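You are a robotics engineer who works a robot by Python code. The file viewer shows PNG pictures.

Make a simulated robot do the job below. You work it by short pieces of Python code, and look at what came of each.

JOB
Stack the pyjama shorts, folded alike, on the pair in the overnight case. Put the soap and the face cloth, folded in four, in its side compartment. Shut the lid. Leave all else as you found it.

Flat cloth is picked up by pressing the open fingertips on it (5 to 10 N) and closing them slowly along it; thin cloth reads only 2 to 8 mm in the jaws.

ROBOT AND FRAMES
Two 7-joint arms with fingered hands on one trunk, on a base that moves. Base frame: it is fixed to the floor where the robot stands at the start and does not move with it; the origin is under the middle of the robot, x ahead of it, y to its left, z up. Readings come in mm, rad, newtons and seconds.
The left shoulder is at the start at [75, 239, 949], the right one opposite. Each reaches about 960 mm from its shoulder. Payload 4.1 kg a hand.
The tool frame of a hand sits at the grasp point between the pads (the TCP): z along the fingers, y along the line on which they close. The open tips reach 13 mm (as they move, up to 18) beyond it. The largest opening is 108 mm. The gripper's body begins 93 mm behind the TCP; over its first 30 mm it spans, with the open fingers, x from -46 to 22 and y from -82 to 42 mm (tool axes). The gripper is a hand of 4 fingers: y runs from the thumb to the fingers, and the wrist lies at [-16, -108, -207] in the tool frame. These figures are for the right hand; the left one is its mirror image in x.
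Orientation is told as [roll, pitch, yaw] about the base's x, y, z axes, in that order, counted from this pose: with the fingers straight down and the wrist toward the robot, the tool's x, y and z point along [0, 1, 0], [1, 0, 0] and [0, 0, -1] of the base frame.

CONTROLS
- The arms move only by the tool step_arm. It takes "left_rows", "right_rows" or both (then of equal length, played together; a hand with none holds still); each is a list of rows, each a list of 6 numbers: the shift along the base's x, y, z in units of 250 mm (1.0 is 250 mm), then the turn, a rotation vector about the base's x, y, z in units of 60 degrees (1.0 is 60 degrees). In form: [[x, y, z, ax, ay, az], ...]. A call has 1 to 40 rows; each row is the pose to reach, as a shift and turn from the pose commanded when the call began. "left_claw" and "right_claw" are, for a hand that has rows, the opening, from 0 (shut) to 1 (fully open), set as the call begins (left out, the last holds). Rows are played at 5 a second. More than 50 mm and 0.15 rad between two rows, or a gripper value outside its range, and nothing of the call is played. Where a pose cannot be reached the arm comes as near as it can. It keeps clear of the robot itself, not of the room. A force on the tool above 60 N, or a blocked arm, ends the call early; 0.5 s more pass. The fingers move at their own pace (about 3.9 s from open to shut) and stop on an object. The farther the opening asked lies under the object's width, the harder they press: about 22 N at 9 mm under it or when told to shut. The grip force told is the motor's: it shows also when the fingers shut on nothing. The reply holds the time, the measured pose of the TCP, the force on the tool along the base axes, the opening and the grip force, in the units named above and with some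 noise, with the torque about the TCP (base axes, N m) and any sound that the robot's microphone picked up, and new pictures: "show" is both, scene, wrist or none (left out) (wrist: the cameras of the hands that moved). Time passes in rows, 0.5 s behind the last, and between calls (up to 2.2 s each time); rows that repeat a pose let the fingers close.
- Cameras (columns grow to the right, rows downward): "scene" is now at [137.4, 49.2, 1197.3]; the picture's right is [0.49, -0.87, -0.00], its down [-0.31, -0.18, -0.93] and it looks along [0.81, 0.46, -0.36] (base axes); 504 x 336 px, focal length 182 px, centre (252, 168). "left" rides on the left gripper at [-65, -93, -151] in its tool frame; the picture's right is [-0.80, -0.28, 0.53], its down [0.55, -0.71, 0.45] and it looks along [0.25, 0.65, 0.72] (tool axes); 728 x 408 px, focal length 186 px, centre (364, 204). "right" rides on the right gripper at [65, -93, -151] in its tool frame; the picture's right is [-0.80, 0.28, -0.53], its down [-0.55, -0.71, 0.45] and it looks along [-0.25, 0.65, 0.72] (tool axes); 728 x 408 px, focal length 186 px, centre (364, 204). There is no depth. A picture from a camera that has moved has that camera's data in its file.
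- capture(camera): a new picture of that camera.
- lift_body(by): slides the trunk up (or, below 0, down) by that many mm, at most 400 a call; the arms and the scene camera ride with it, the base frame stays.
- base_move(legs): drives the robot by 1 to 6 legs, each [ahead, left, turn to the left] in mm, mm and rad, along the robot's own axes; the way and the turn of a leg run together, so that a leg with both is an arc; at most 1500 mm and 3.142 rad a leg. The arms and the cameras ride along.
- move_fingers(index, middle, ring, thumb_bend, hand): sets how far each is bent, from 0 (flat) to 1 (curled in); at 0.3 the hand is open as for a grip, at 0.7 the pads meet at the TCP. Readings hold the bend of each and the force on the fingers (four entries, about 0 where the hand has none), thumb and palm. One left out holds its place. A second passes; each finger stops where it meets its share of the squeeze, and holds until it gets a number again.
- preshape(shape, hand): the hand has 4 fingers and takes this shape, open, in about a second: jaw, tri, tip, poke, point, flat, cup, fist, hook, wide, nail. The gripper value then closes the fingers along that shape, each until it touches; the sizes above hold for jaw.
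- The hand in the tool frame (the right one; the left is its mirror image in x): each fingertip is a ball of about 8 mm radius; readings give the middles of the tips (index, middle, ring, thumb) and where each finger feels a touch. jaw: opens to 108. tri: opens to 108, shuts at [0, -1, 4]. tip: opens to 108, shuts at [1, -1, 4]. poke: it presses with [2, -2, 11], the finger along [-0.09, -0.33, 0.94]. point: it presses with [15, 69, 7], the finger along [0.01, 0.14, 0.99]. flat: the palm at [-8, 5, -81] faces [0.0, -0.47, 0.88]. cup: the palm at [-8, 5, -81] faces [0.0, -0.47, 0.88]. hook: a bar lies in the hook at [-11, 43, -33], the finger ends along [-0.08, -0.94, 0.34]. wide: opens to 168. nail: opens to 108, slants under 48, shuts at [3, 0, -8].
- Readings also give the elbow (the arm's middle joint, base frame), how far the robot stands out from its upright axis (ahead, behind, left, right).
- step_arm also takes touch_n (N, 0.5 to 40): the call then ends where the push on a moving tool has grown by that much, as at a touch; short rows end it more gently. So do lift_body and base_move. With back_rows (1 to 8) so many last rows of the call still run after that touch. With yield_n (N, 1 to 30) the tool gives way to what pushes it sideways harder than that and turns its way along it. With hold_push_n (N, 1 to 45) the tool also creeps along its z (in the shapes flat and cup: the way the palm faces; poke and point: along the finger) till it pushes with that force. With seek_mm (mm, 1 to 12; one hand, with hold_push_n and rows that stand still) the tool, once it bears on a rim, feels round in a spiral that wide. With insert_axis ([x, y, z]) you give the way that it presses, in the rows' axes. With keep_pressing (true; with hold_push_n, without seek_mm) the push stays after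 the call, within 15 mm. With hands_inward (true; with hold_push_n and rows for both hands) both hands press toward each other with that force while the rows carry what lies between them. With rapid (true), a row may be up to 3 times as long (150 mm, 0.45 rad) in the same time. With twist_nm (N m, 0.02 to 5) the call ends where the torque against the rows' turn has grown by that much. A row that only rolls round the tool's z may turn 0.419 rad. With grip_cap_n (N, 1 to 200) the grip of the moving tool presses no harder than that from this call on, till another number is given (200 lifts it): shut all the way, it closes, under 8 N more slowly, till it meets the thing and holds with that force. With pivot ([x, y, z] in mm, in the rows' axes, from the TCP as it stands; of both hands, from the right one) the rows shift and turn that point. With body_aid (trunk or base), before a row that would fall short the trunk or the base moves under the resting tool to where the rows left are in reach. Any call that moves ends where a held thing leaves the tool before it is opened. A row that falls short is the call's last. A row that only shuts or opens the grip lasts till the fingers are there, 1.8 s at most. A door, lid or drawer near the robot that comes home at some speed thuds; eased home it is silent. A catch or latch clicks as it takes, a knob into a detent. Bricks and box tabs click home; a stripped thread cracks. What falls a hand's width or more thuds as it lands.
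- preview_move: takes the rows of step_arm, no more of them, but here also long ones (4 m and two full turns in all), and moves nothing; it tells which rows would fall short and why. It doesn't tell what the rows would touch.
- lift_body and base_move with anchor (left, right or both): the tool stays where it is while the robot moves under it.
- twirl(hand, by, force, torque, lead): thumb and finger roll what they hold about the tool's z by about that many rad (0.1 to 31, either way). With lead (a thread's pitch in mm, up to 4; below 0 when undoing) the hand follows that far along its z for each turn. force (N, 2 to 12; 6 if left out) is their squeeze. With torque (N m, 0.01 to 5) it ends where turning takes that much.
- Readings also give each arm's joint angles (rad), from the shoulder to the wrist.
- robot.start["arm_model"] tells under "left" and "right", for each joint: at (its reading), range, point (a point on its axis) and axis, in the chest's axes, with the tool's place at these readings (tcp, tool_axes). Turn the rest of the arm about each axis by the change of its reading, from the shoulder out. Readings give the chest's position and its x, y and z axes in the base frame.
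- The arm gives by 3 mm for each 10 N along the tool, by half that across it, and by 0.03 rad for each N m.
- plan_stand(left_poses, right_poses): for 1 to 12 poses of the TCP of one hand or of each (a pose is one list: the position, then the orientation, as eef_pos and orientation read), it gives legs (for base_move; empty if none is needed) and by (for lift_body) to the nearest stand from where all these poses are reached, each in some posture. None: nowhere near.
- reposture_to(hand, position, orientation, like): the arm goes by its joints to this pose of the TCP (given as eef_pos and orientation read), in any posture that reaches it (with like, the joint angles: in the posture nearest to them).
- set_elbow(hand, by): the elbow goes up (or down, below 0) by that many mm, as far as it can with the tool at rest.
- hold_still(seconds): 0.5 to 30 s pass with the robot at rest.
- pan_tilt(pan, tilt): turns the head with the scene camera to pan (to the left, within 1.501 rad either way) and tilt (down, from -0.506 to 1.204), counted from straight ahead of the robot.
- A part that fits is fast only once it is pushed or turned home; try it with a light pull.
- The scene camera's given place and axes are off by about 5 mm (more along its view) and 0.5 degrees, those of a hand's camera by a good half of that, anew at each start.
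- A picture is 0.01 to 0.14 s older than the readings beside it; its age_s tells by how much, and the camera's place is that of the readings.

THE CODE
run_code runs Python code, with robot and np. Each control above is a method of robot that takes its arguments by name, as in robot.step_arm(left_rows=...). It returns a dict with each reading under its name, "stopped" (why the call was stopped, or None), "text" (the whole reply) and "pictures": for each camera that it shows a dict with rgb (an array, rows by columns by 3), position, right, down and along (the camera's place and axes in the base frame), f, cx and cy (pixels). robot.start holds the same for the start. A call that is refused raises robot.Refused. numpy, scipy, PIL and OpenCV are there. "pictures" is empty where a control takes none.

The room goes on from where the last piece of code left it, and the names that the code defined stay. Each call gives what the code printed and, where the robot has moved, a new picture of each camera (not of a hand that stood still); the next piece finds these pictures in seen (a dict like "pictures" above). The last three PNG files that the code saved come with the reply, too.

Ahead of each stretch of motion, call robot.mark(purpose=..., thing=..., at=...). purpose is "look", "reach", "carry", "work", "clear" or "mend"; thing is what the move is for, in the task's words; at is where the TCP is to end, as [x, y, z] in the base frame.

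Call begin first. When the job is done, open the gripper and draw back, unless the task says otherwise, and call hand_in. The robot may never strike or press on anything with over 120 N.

Request:
begin()

```text
The code runs in /workdir/runs/start0.
time_s: 0.0
left_eef_pos: [446.5, 505.8, 1183.2]
left_orientation: [0.002, 0.005, 0.0]
left_ft_force: [0.0, 0.0, 0.0]
left_moment: [0.0, 0.0, 0.0]
left_gripper_width: 107.6
left_grip_force: 0.1
left_shape: jaw
left_bend: [0.3, 0.3, 0.3, 0.3]
left_finger forces: [0.0, 0.0, 0.1, 0.1, 0.0, 0.1]
left_fingertips: [[-9.0, 61.1, 3.9], [10.1, 61.8, 4.3], [28.9, 61.8, 0.3], [6.6, -60.5, 1.8]]
left_joint angles: [0.237, 2.143, 0.515, 1.616, 2.053, -1.587, 0.367]
left_elbow: [74.0, 552.0, 1172.0]
right_eef_pos: [564.0, -44.8, 1220.8]
right_orientation: [0.002, 0.002, 0.0]
right_ft_force: [0.0, 0.0, 0.0]
right_moment: [0.0, 0.0, 0.0]
right_gripper_width: 107.9
right_grip_force: 0.0
right_shape: jaw
right_bend: [0.3, 0.3, 0.3, 0.3]
right_finger forces: [0.0, 0.0, 0.0, 0.1, 0.0, 0.0]
right_fingertips: [[8.6, 61.1, 4.2], [-9.9, 62.3, 3.9], [-28.3, 62.1, 0.0], [-7.3, -60.7, 1.7]]
right_joint angles: [2.339, 0.853, -1.346, 1.14, -1.408, 1.719, -2.321]
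right_elbow: [327.0, -324.0, 1267.0]
trunk travel left (down, up): [-455.0, 485.0]
robot x, y, heading: [-2.6, 1.0, 0.001]
stands out: [650.0, 290.0, 640.0, 390.0]
chest position: [2.7, 1.5, 948.4]
chest axes: [[1.0, 0.0, -0.0029], [0.0, 1.0, -0.0016], [0.0029, 0.0016, 1.0]]
head pan, tilt: [0.513, 0.363]
at 0 s; pictures: scene, right, left
```

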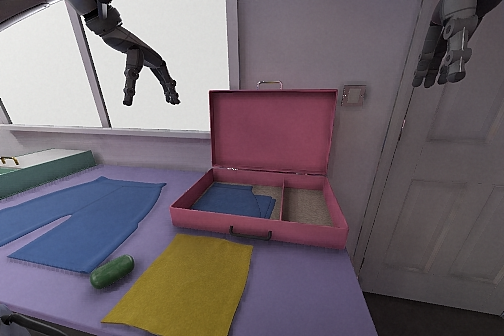

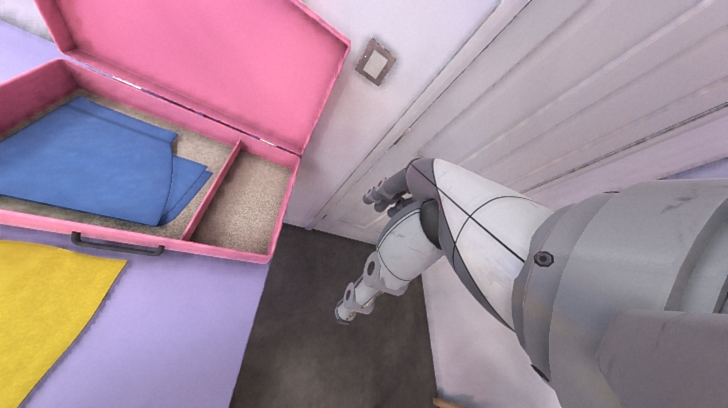

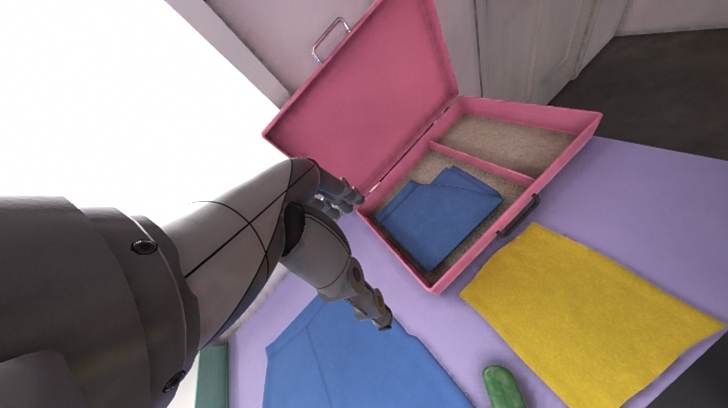

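```python
import os, json
from PIL import Image
print(os.getcwd(), os.listdir('.'))
S=robot.start
print(S.keys())
for k,p in S['pictures'].items():
    print(k,{a:(b if a!='rgb' else b.shape) for a,b in p.items()})
print(S['arm_model'])
def up(p,name,s=3,box=None):
    im=Image.fromarray(np.asarray(p['rgb']).astype(np.uint8))
    if box: im=im.crop(box)
    im=im.resize((int(im.width*s),int(im.height*s)),Image.LANCZOS); im.save(name)
up(S['pictures']['scene'],'s0.png',3)
up(S['pictures']['left'],'l0.png',2)
up(S['pictures']['right'],'r0.png',2)
```

```text
/workdir/runs/start0 ['now.json', '.link', '.new', '.mark', '.shown', 'printed.txt', 'pics']
dict_keys(['stopped', 'text', 'time_s', 'left_eef_pos', 'left_orientation', 'left_ft_force', 'left_moment', 'left_gripper_width', 'left_grip_force', 'left_shape', 'left_bend', 'left_finger forces', 'left_fingertips', 'left_joint angles', 'left_elbow', 'right_eef_pos', 'right_orientation', 'right_ft_force', 'right_moment', 'right_gripper_width', 'right_grip_force', 'right_shape', 'right_bend', 'right_finger forces', 'right_fingertips', 'right_joint angles', 'right_elbow', 'trunk travel left (down, up)', 'robot x, y, heading', 'stands out', 'chest position', 'chest axes', 'head pan, tilt', 'pictures', 'arm_model'])
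scene {'position': array([ 137.4,   49.2, 1197.3]), 'right': array([ 4.913e-01, -8.710e-01, -1.000e-04]), 'down': array([-0.312 , -0.1759, -0.9336]), 'along': array([ 0.8132,  0.4587, -0.3582]), 'f': 182.3, 'cx': 252.0, 'cy': 168.0, 'age_s': 0.047, 'rgb': (336, 504, 3)}
right {'position': array([ 471.7,   20.4, 1372.6]), 'right': array([ 0.2835, -0.7985,  0.5311]), 'down': array([-0.7075, -0.548 , -0.4462]), 'along': array([ 0.6473, -0.2492, -0.7203]), 'f': 186.0, 'cx': 364.0, 'cy': 204.0, 'age_s': 0.024, 'rgb': (408, 728, 3)}
left {'position': array([ 353.4,  440.8, 1334.7]), 'right': array([-0.2867, -0.7969, -0.5319]), 'down': array([-0.7079,  0.5502, -0.4429]), 'along': array([ 0.6455,  0.2495, -0.7218]), 'f': 186.0, 'cx': 364.0, 'cy': 204.0, 'age_s': 0.027, 'rgb': (408, 728, 3)}
{'left': {'at': [0.23667, 2.14239, 0.51452, 1.6167, 2.05321, -1.58668, 0.36739], 'range': [[-1.15192, 2.96706], [-0.40143, 2.56563], [-2.56563, 2.56563], [0.03491, 2.51327], [-2.86234, 2.86234], [-2.00713, 2.00713], [-3.00197, 3.00197]], 'point': [[67.3, 164.2, 0.7], [72.4, 237.6, 1.5], [65.0, 334.3, 62.9], [70.8, 549.9, 225.2], [147.6, 537.8, 303.4], [331.4, 517.3, 446.3], [364.5, 517.5, 402.4]], 'axis': [[0.0009, -0.9549, -0.297], [0.9715, -0.0696, 0.2267], [0.0645, -0.8424, -0.535], [0.6767, 0.4309, -0.597], [-0.7356, 0.3619, -0.5727], [-0.2867, -0.9322, -0.2207], [-0.6019, -0.0039, 0.7985]], 'slides': [False, False, False, False, False, False, False], 'tcp': [439.6, 502.1, 239.3], 'tool_axes': [[-0.0001, 1.0, 0.0049], [1.0, 0.0001, 0.0002], [0.0002, 0.0049, -1.0]]}, 'right': {'at': [2.33822, 0.85416, -1.34652, 1.1404, -1.40883, 1.71845, -2.32164], 'range': [[-1.15192, 2.96706], [-0.40143, 2.56563], [-2.56563, 2.56563], [0.03491, 2.51327], [-2.86234, 2.86234], [-2.00713, 2.00713], [-3.00197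, 3.00197]], 'point': [[67.3, -167.1, 0.2], [82.8, -229.9, 35.4], [152.9, -267.7, 118.2], [323.1, -326.2, 319.2], [385.2, -272.0, 392.4], [448.0, -65.6, 482.4], [481.3, -65.4, 438.5]], 'axis': [[-0.0008, -0.9558, 0.294], [0.6963, -0.2116, -0.6859], [0.6099, -0.3294, 0.7208], [-0.763, 0.0016, 0.6464], [0.449, 0.7207, 0.5282], [-0.582, 0.6844, -0.4391], [0.6045, 0.003, -0.7966]], 'slides': [False, False, False, False, False, False, False], 'tcp': [557.0, -48.5, 275.8], 'tool_axes': [[0.0005, 1.0, 0.0042], [1.0, -0.0005, 0.0034], [0.0034, 0.0042, -1.0]]}}
at 0 s; pictures: s0.png, l0.png, r0.png
```

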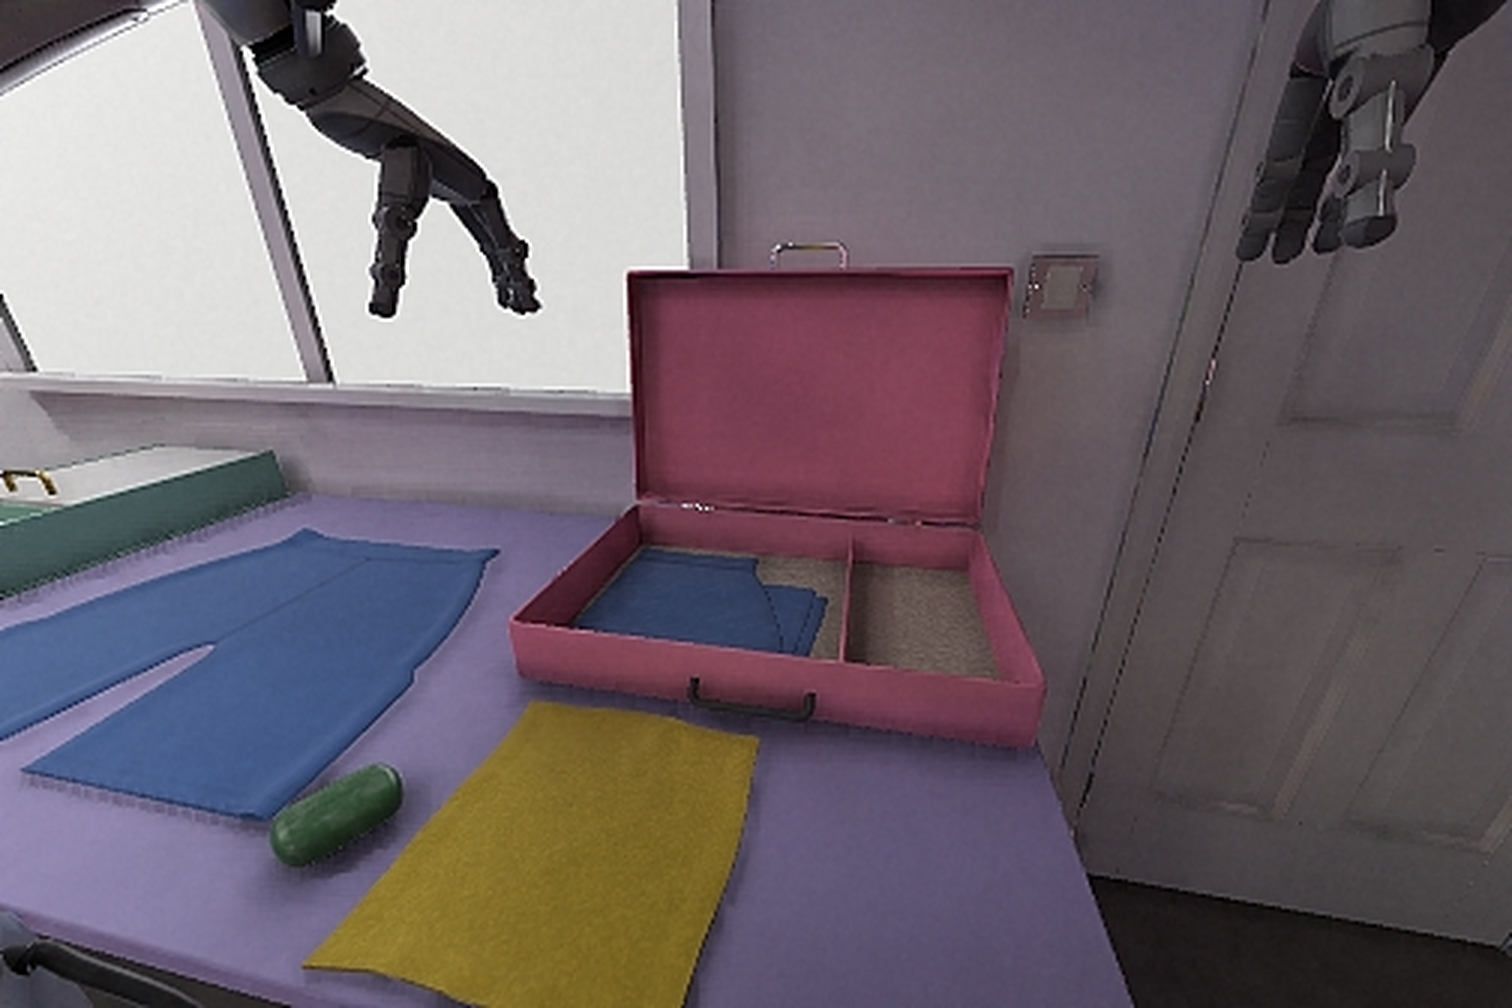

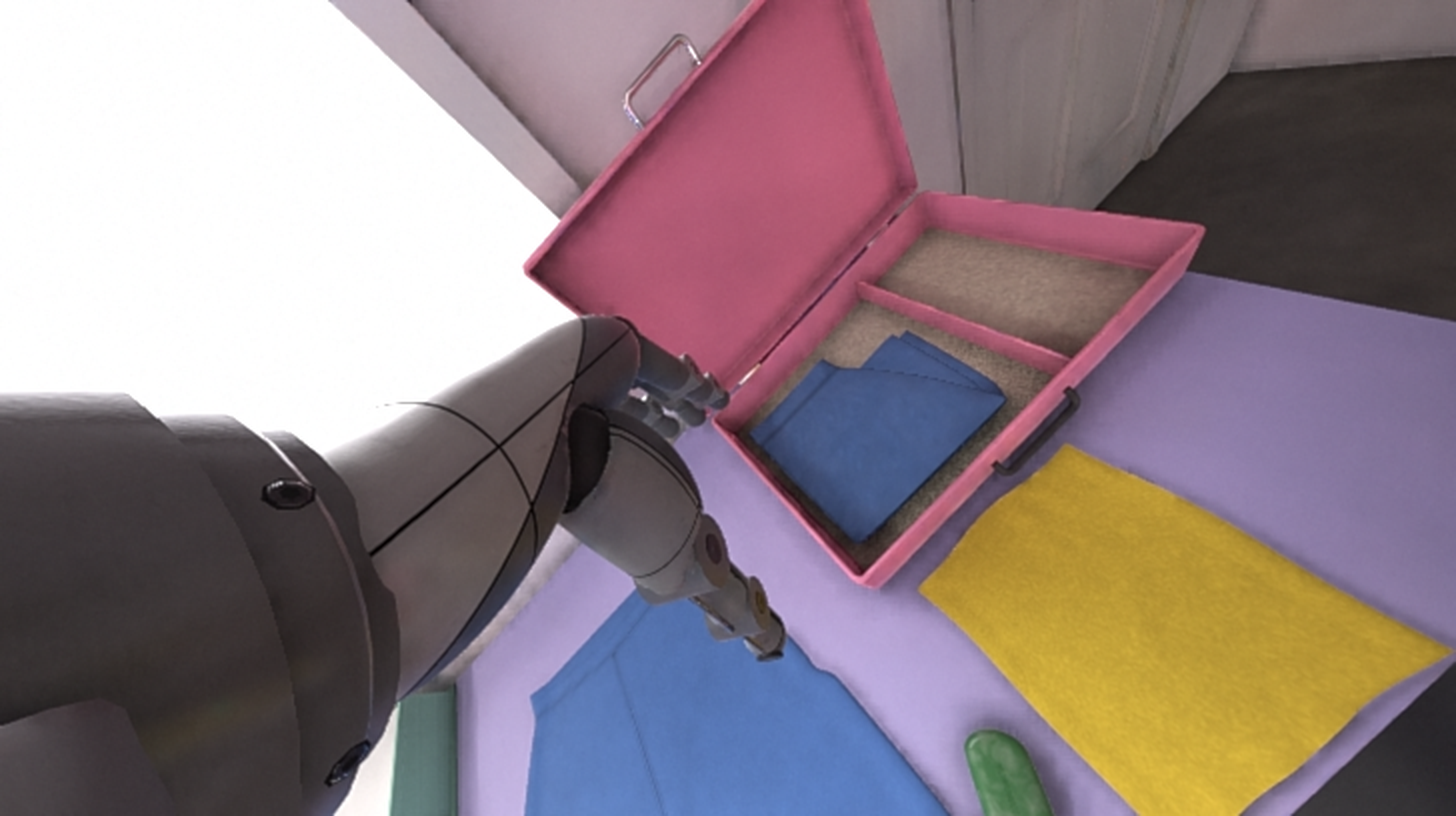

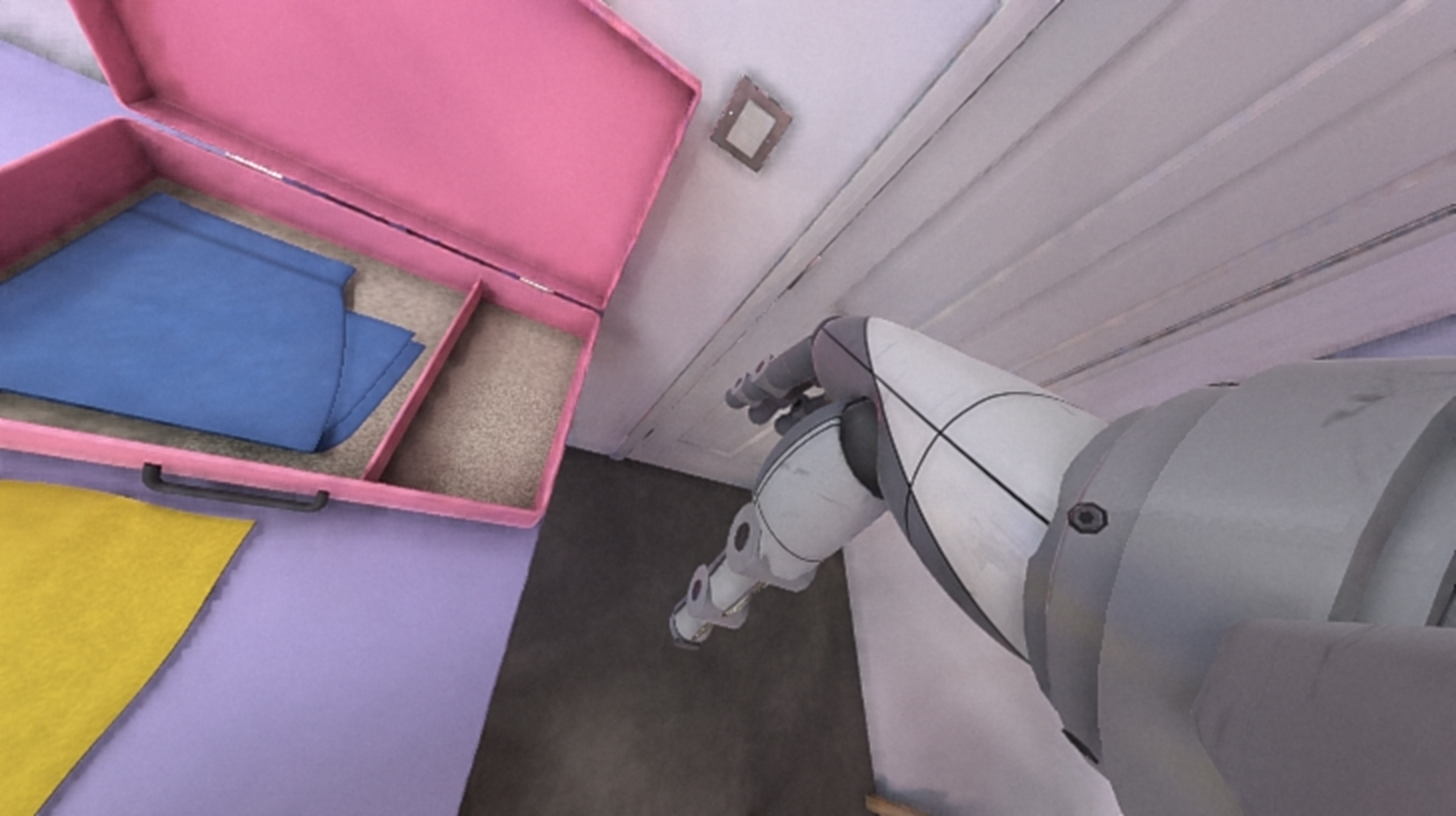

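```python
np.set_printoptions(precision=1,suppress=True,linewidth=160)
def ray(p,u,v):
    d=np.array(p['along'])+np.array(p['right'])*(u-p['cx'])/p['f']+np.array(p['down'])*(v-p['cy'])/p['f']
    return np.array(p['position'],float),d/np.linalg.norm(d)
def tri(obs):
    A=np.zeros((3,3));b=np.zeros(3);rs=[]
    for p,u,v in obs:
        o,d=ray(p,u,v);M=np.eye(3)-np.outer(d,d);A+=M;b+=M@o;rs.append((o,M))
    x=np.linalg.solve(A,b)
    return x,[round(float(np.linalg.norm(M@(x-o))),1) for o,M in rs]
def onz(p,u,v,z):
    o,d=ray(p,u,v);return o+d*(z-o[2])/d[2]
def proj(p,X):
    X=np.asarray(X,float)-np.array(p['position'])
    a=X@np.array(p['along'])
    return np.stack([p['cx']+p['f']*(X@np.array(p['right']))/a,p['cy']+p['f']*(X@np.array(p['down']))/a],-1)
s0,l0,r0=[S['pictures'][k] for k in('scene','left','right')]
def T(name,s=None,l=None,r=None):
    o=[]
    if s:o.append((s0,s[0]/3,s[1]/3))
    if l:o.append((l0,l[0]/2,l[1]/2))
    if r:o.append((r0,r[0]/2,r[1]/2))
    print(name,*tri(o))
T('clothA',(530,702),(919,588))
T('clothB',(759,738),(1066,444),(254,521))
T('caseFL',(511,620),(868,585))
T('caseFR',(1046,682),(1205,228),(537,522))
T('caseBR',(980,530),(920,192),(600,313))
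T('caseBL',(637,505),(713,420),(125,118))
T('lidTL',(628,270),(525,268))
T('lidTR',(1014,268),None,(701,85))
T('divB',(851,537),(860,284),(480,280))
T('divF',(843,660),(1066,362),(368,478))
T('model waistR',(756,559),(822,361),(355,270))
T('model waistL',(646,548),(750,434),(161,193))
T('model legR',(813,588),(893,335),(416,334))
T('model legR2',(827,598),(908,331),(425,346))
T('model foldR',None,(1005,398),(314,452))
T('shorts waistL',(305,529),(531,695))
T('shorts notch',(414,672),(825,671))
T('soap',(385,780),(990,745))
T('lidhandleL',(775,247),(626,100))
T('lidhandleR',(845,247),(683,37))
```

```text
clothA [424.4 487.7 793.5] [1.5, 1.5]
clothB [497.8 252.4 789. ] [5.5, 6.8, 2.9]
caseFL [439.7 524.3 873.3] [5.2, 5.2]
caseFR [601.7  22.  869.8] [9.5, 10.0, 5.7]
caseBR [940.1 127.6 866.4] [7.7, 8.2, 1.1]
caseBL [776.5 636.  864.4] [6.5, 5.2, 6.2]
lidTL [ 796.2  636.4 1227.7] [3.2, 3.2]
lidTR [ 957.7  133.5 1227.7] [1.8, 1.8]
divB [870.6 295.9 843.2] [7.9, 10.9, 6.2]
divF [567.  197.4 845.8] [13.5, 15.3, 8.6]
model waistR [798.6 422.3 805.8] [8.1, 7.1, 7.1]
model waistL [750.1 601.1 805.2] [6.1, 5.5, 5.6]
model legR [760.8 307.3 805.7] [8.2, 7.4, 7.6]
model legR2 [753.9 285.9 801.3] [6.5, 7.2, 4.5]
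model foldR [576.3 264.8 791.3] [1.2, 1.2]
shorts waistL [ 520.5 1179.7  808.8] [2.3, 2.3]
shorts notch [387.8 635.6 800.1] [2.7, 2.7]
soap [286.8 505.1 805.8] [3.5, 3.5]
lidhandleL [ 886.3  443.7 1254.4] [5.2, 5.2]
lidhandleR [ 924.4  354.6 1252.1] [6.8, 6.8]
at 0 s; pictures: none, as the robot has not moved
```

```python
robot.mark(purpose="look",thing="pyjama shorts",at=[446.5,505.8,1183.2])
r=robot.pan_tilt(pan=1.05,tilt=0.62)
s1=r['pictures']['scene'];print(r['text'])
up(s1,'s1.png',3)
```

```text
time_s: 1.4
left_eef_pos: [446.1, 506.0, 1183.1]
left_orientation: [0.0, 0.007, 0.0]
left_ft_force: [0.2, -0.5, 0.3]
left_moment: [0.06, 0.05, 0.04]
left_gripper_width: 107.6
left_grip_force: 0.1
left_shape: jaw
left_bend: [0.3, 0.3, 0.3, 0.3]
left_finger forces: [0.0, 0.0, 0.0, 0.1, 0.1, 0.0]
left_fingertips: [[-9.0, 61.1, 3.9], [10.1, 61.8, 4.3], [28.9, 61.8, 0.3], [6.6, -60.5, 1.8]]
left_joint angles: [0.237, 2.142, 0.515, 1.616, 2.054, -1.588, 0.367]
left_elbow: [74.0, 552.0, 1172.0]
right_eef_pos: [563.6, -44.5, 1221.0]
right_orientation: [0.0, 0.004, 0.0]
right_ft_force: [-0.3, 0.0, 0.1]
right_moment: [0.03, -0.02, -0.01]
right_gripper_width: 107.9
right_grip_force: 0.0
right_shape: jaw
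right_bend: [0.3, 0.3, 0.3, 0.3]
right_finger forces: [0.0, 0.1, 0.1, 0.0, 0.1, 0.1]
right_fingertips: [[8.6, 61.1, 4.2], [-9.9, 62.3, 3.9], [-28.3, 62.1, 0.0], [-7.3, -60.7, 1.7]]
right_joint angles: [2.339, 0.853, -1.347, 1.14, -1.408, 1.721, -2.323]
right_elbow: [327.0, -324.0, 1267.0]
trunk travel left (down, up): [-455.0, 485.0]
robot x, y, heading: [-2.6, 1.0, 0.001]
stands out: [650.0, 290.0, 640.0, 390.0]
chest position: [2.7, 1.5, 948.4]
chest axes: [[1.0, 0.0, -0.0029], [0.0, 1.0, -0.0016], [0.0029, 0.0016, 1.0]]
head pan, tilt: [1.049, 0.618]
at 1 s; pictures: scene, s1.png
```

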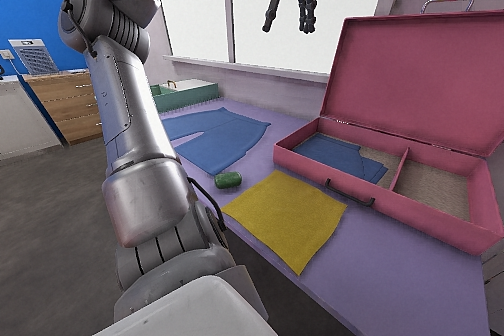

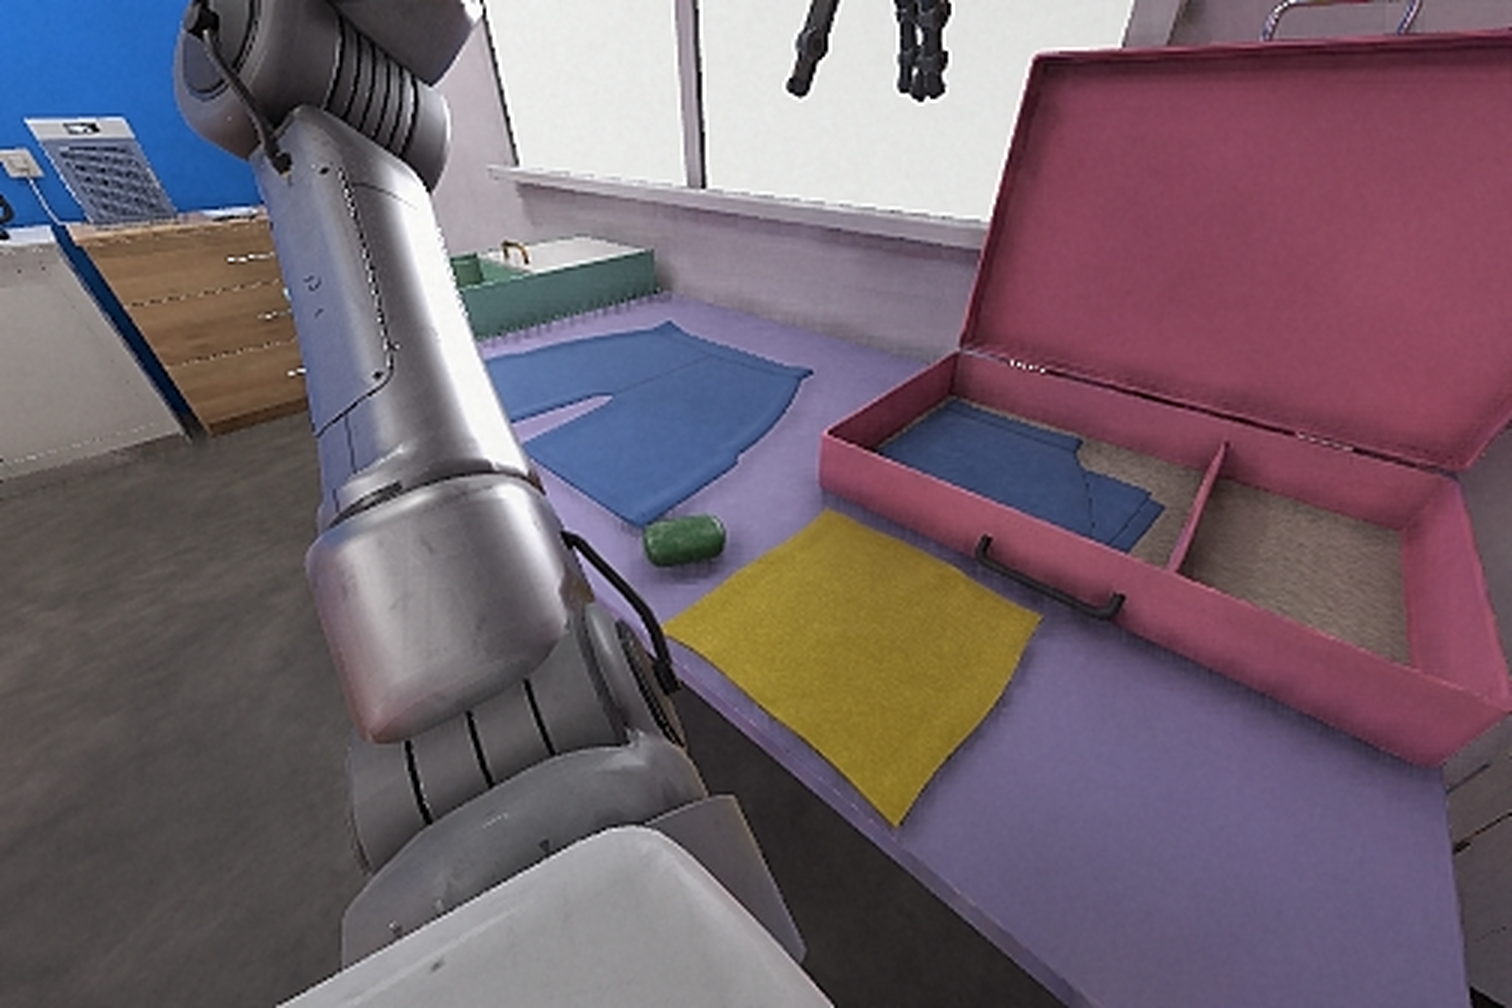

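```python
import cv2
from PIL import ImageDraw
TH=np.radians(18.0)
def RZ(a): return np.array([[np.cos(a),-np.sin(a),0],[np.sin(a),np.cos(a),0],[0,0,1]])
def t2b(P): return np.asarray(P,float)@RZ(TH).T
def b2t(P): return np.asarray(P,float)@RZ(TH)
def ortho(p,z,ur,vr,s=1.0,name=None,grid=50,marks=None):
    # table frame: u ahead, v left ; image: up=+u, left=+v
    us=np.arange(ur[1],ur[0],-1/s);vs=np.arange(vr[1],vr[0],-1/s)
    U,V=np.meshgrid(us,vs,indexing='ij')
    P=t2b(np.stack([U,V,np.full_like(U,z)],-1))
    q=proj(p,P).astype(np.float32)
    behind=((P-np.array(p['position']))@np.array(p['along']))<=1
    q[behind]=-10
    im=cv2.remap(np.asarray(p['rgb']).astype(np.uint8),q[...,0]-0.5,q[...,1]-0.5,cv2.INTER_CUBIC)
    im=Image.fromarray(im);d=ImageDraw.Draw(im,'RGBA')
    if grid:
        for u in np.arange(np.ceil(ur[0]/grid)*grid,ur[1],grid):
            y=(ur[1]-u)*s;d.line([(0,y),(im.width,y)],fill=(255,255,255,60));d.text((2,y),str(int(u)),fill=(255,255,0,255))
        for v in np.arange(np.ceil(vr[0]/grid)*grid,vr[1],grid):
            x=(vr[1]-v)*s;d.line([(x,0),(x,im.height)],fill=(255,255,255,60));d.text((x+2,2),str(int(v)),fill=(255,255,0,255))
    for m in (marks or []):
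        x=(vr[1]-m[1])*s;y=(ur[1]-m[0])*s;d.ellipse([x-3,y-3,x+3,y+3],outline=(255,0,0,255))
    if name: im.save(name)
    return im
ortho(s0,793,(200,1050),(-250,1200),1.0,'o1.png')
ortho(l0,793,(200,1050),(-250,1200),1.0,'o2.png')
ortho(s1,793,(200,1050),(-250,1200),1.0,'o3.png')
print(s1['position'])
```

```text
[  98.6   80.5 1173.4]
at 1 s; pictures: o1.png, o2.png, o3.png
```

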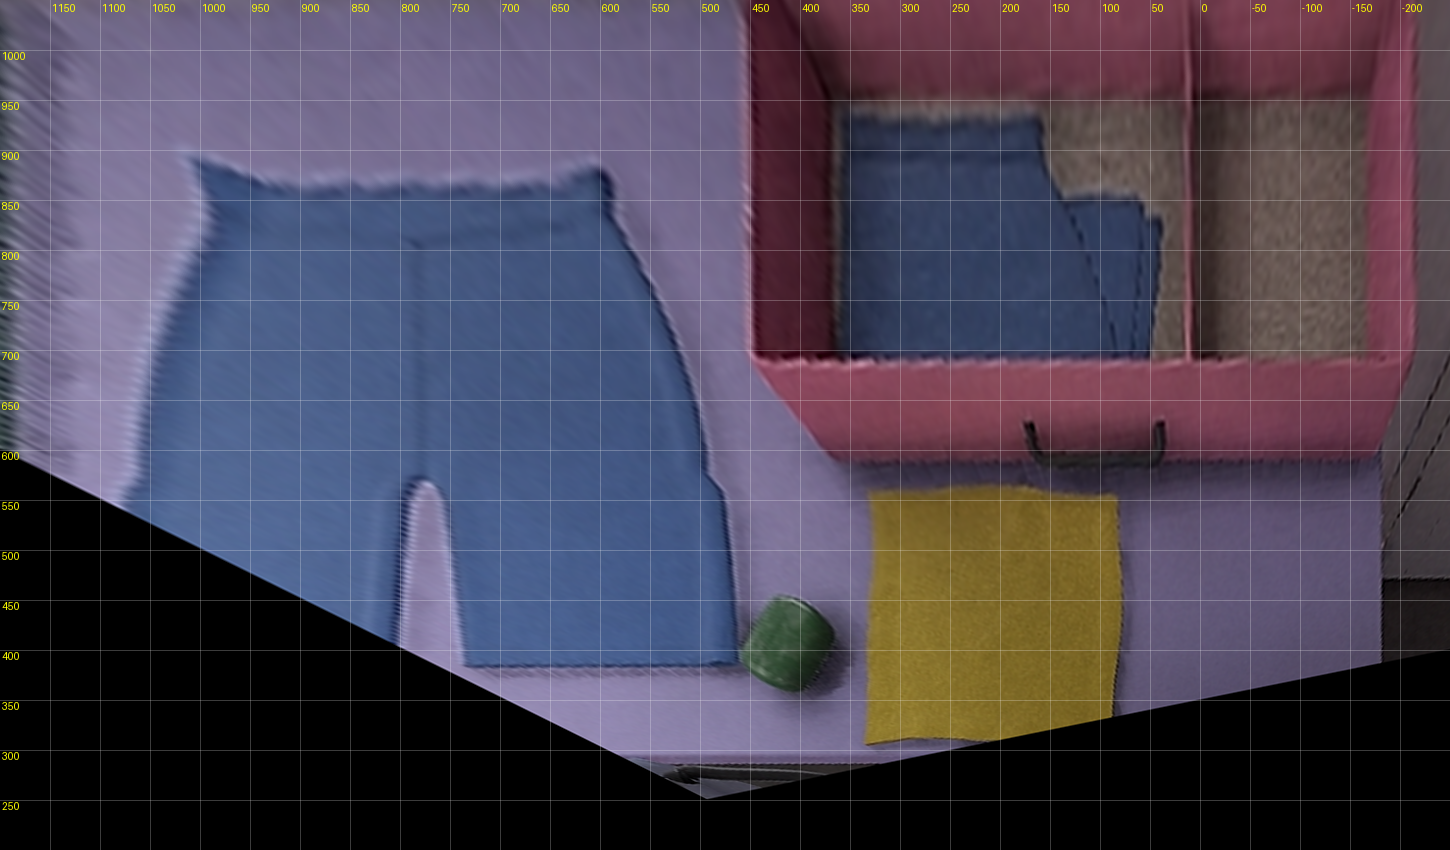

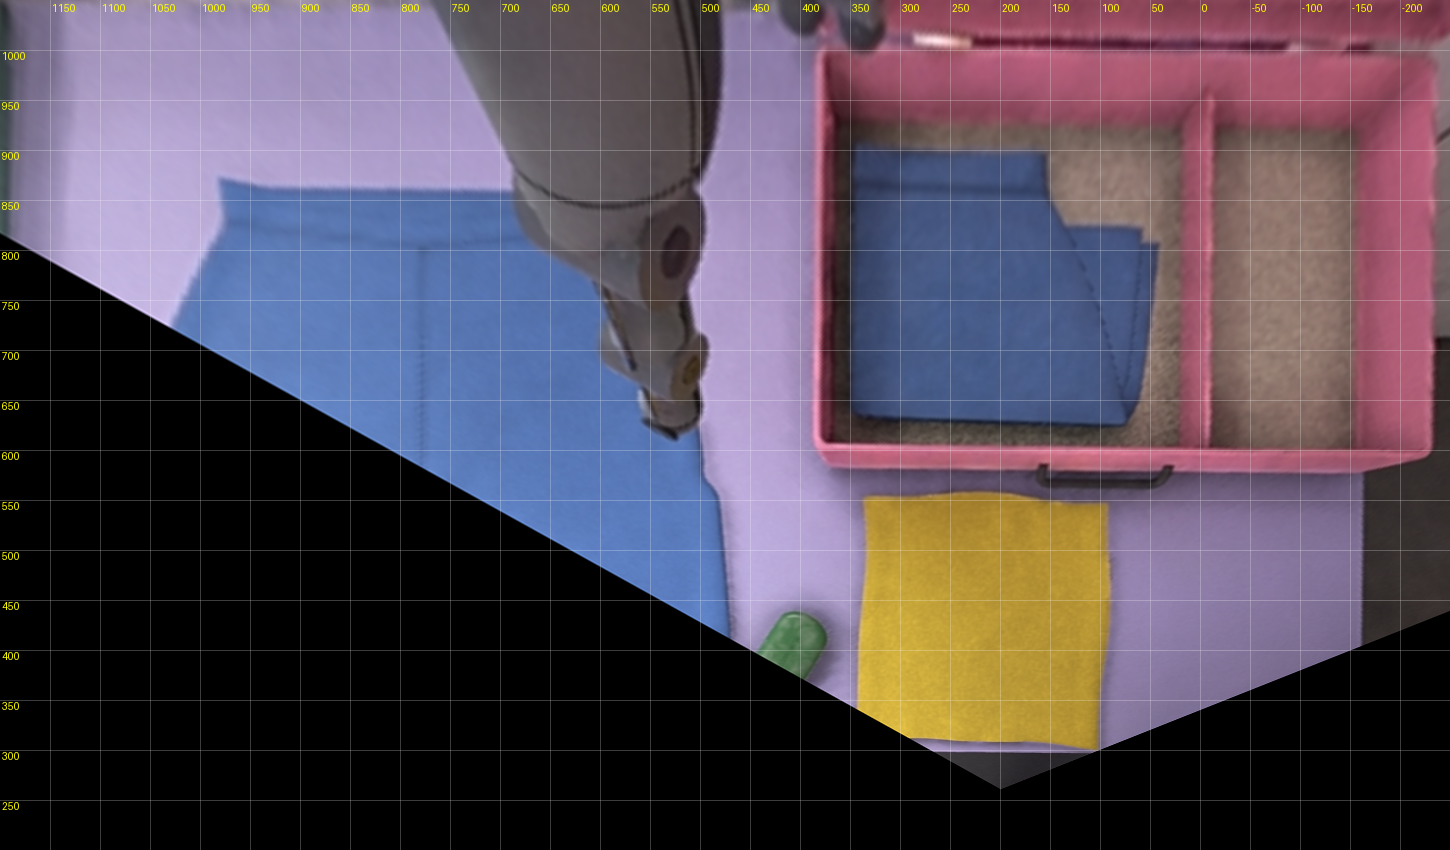

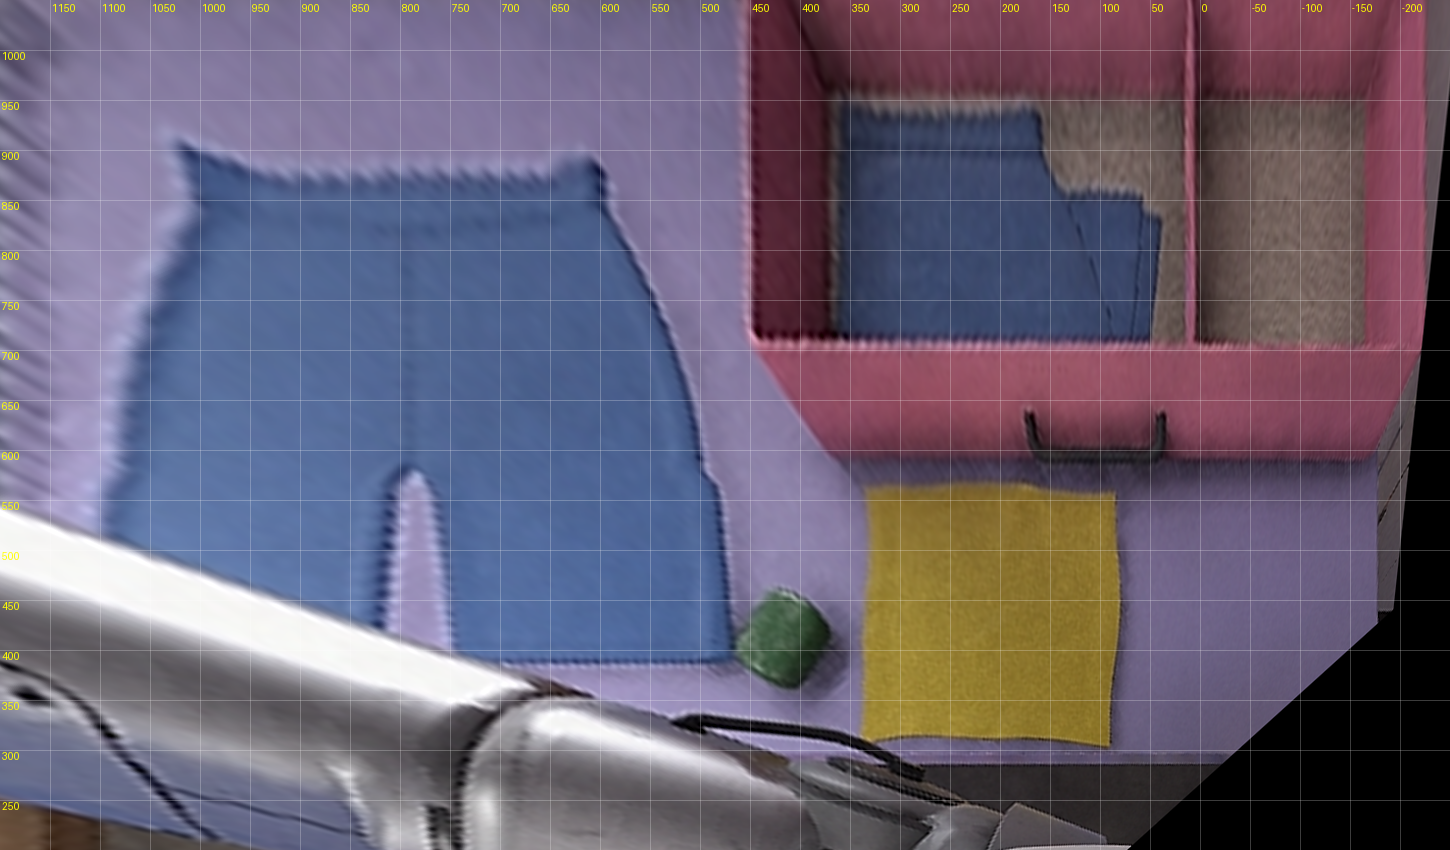

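```python
robot.mark(purpose="look",thing="floor beside the table",at=[446.5,505.8,1183.2])
r=robot.pan_tilt(pan=0.45,tilt=1.2)
s2=r['pictures']['scene']
up(s2,'s2.png',3)
up(r0,'m1.png',5,(0,80,240,250))
up(l0,'m2.png',7,(360,150,530,290))
```

```text
at 3 s; pictures: scene, s2.png, m1.png, m2.png
```

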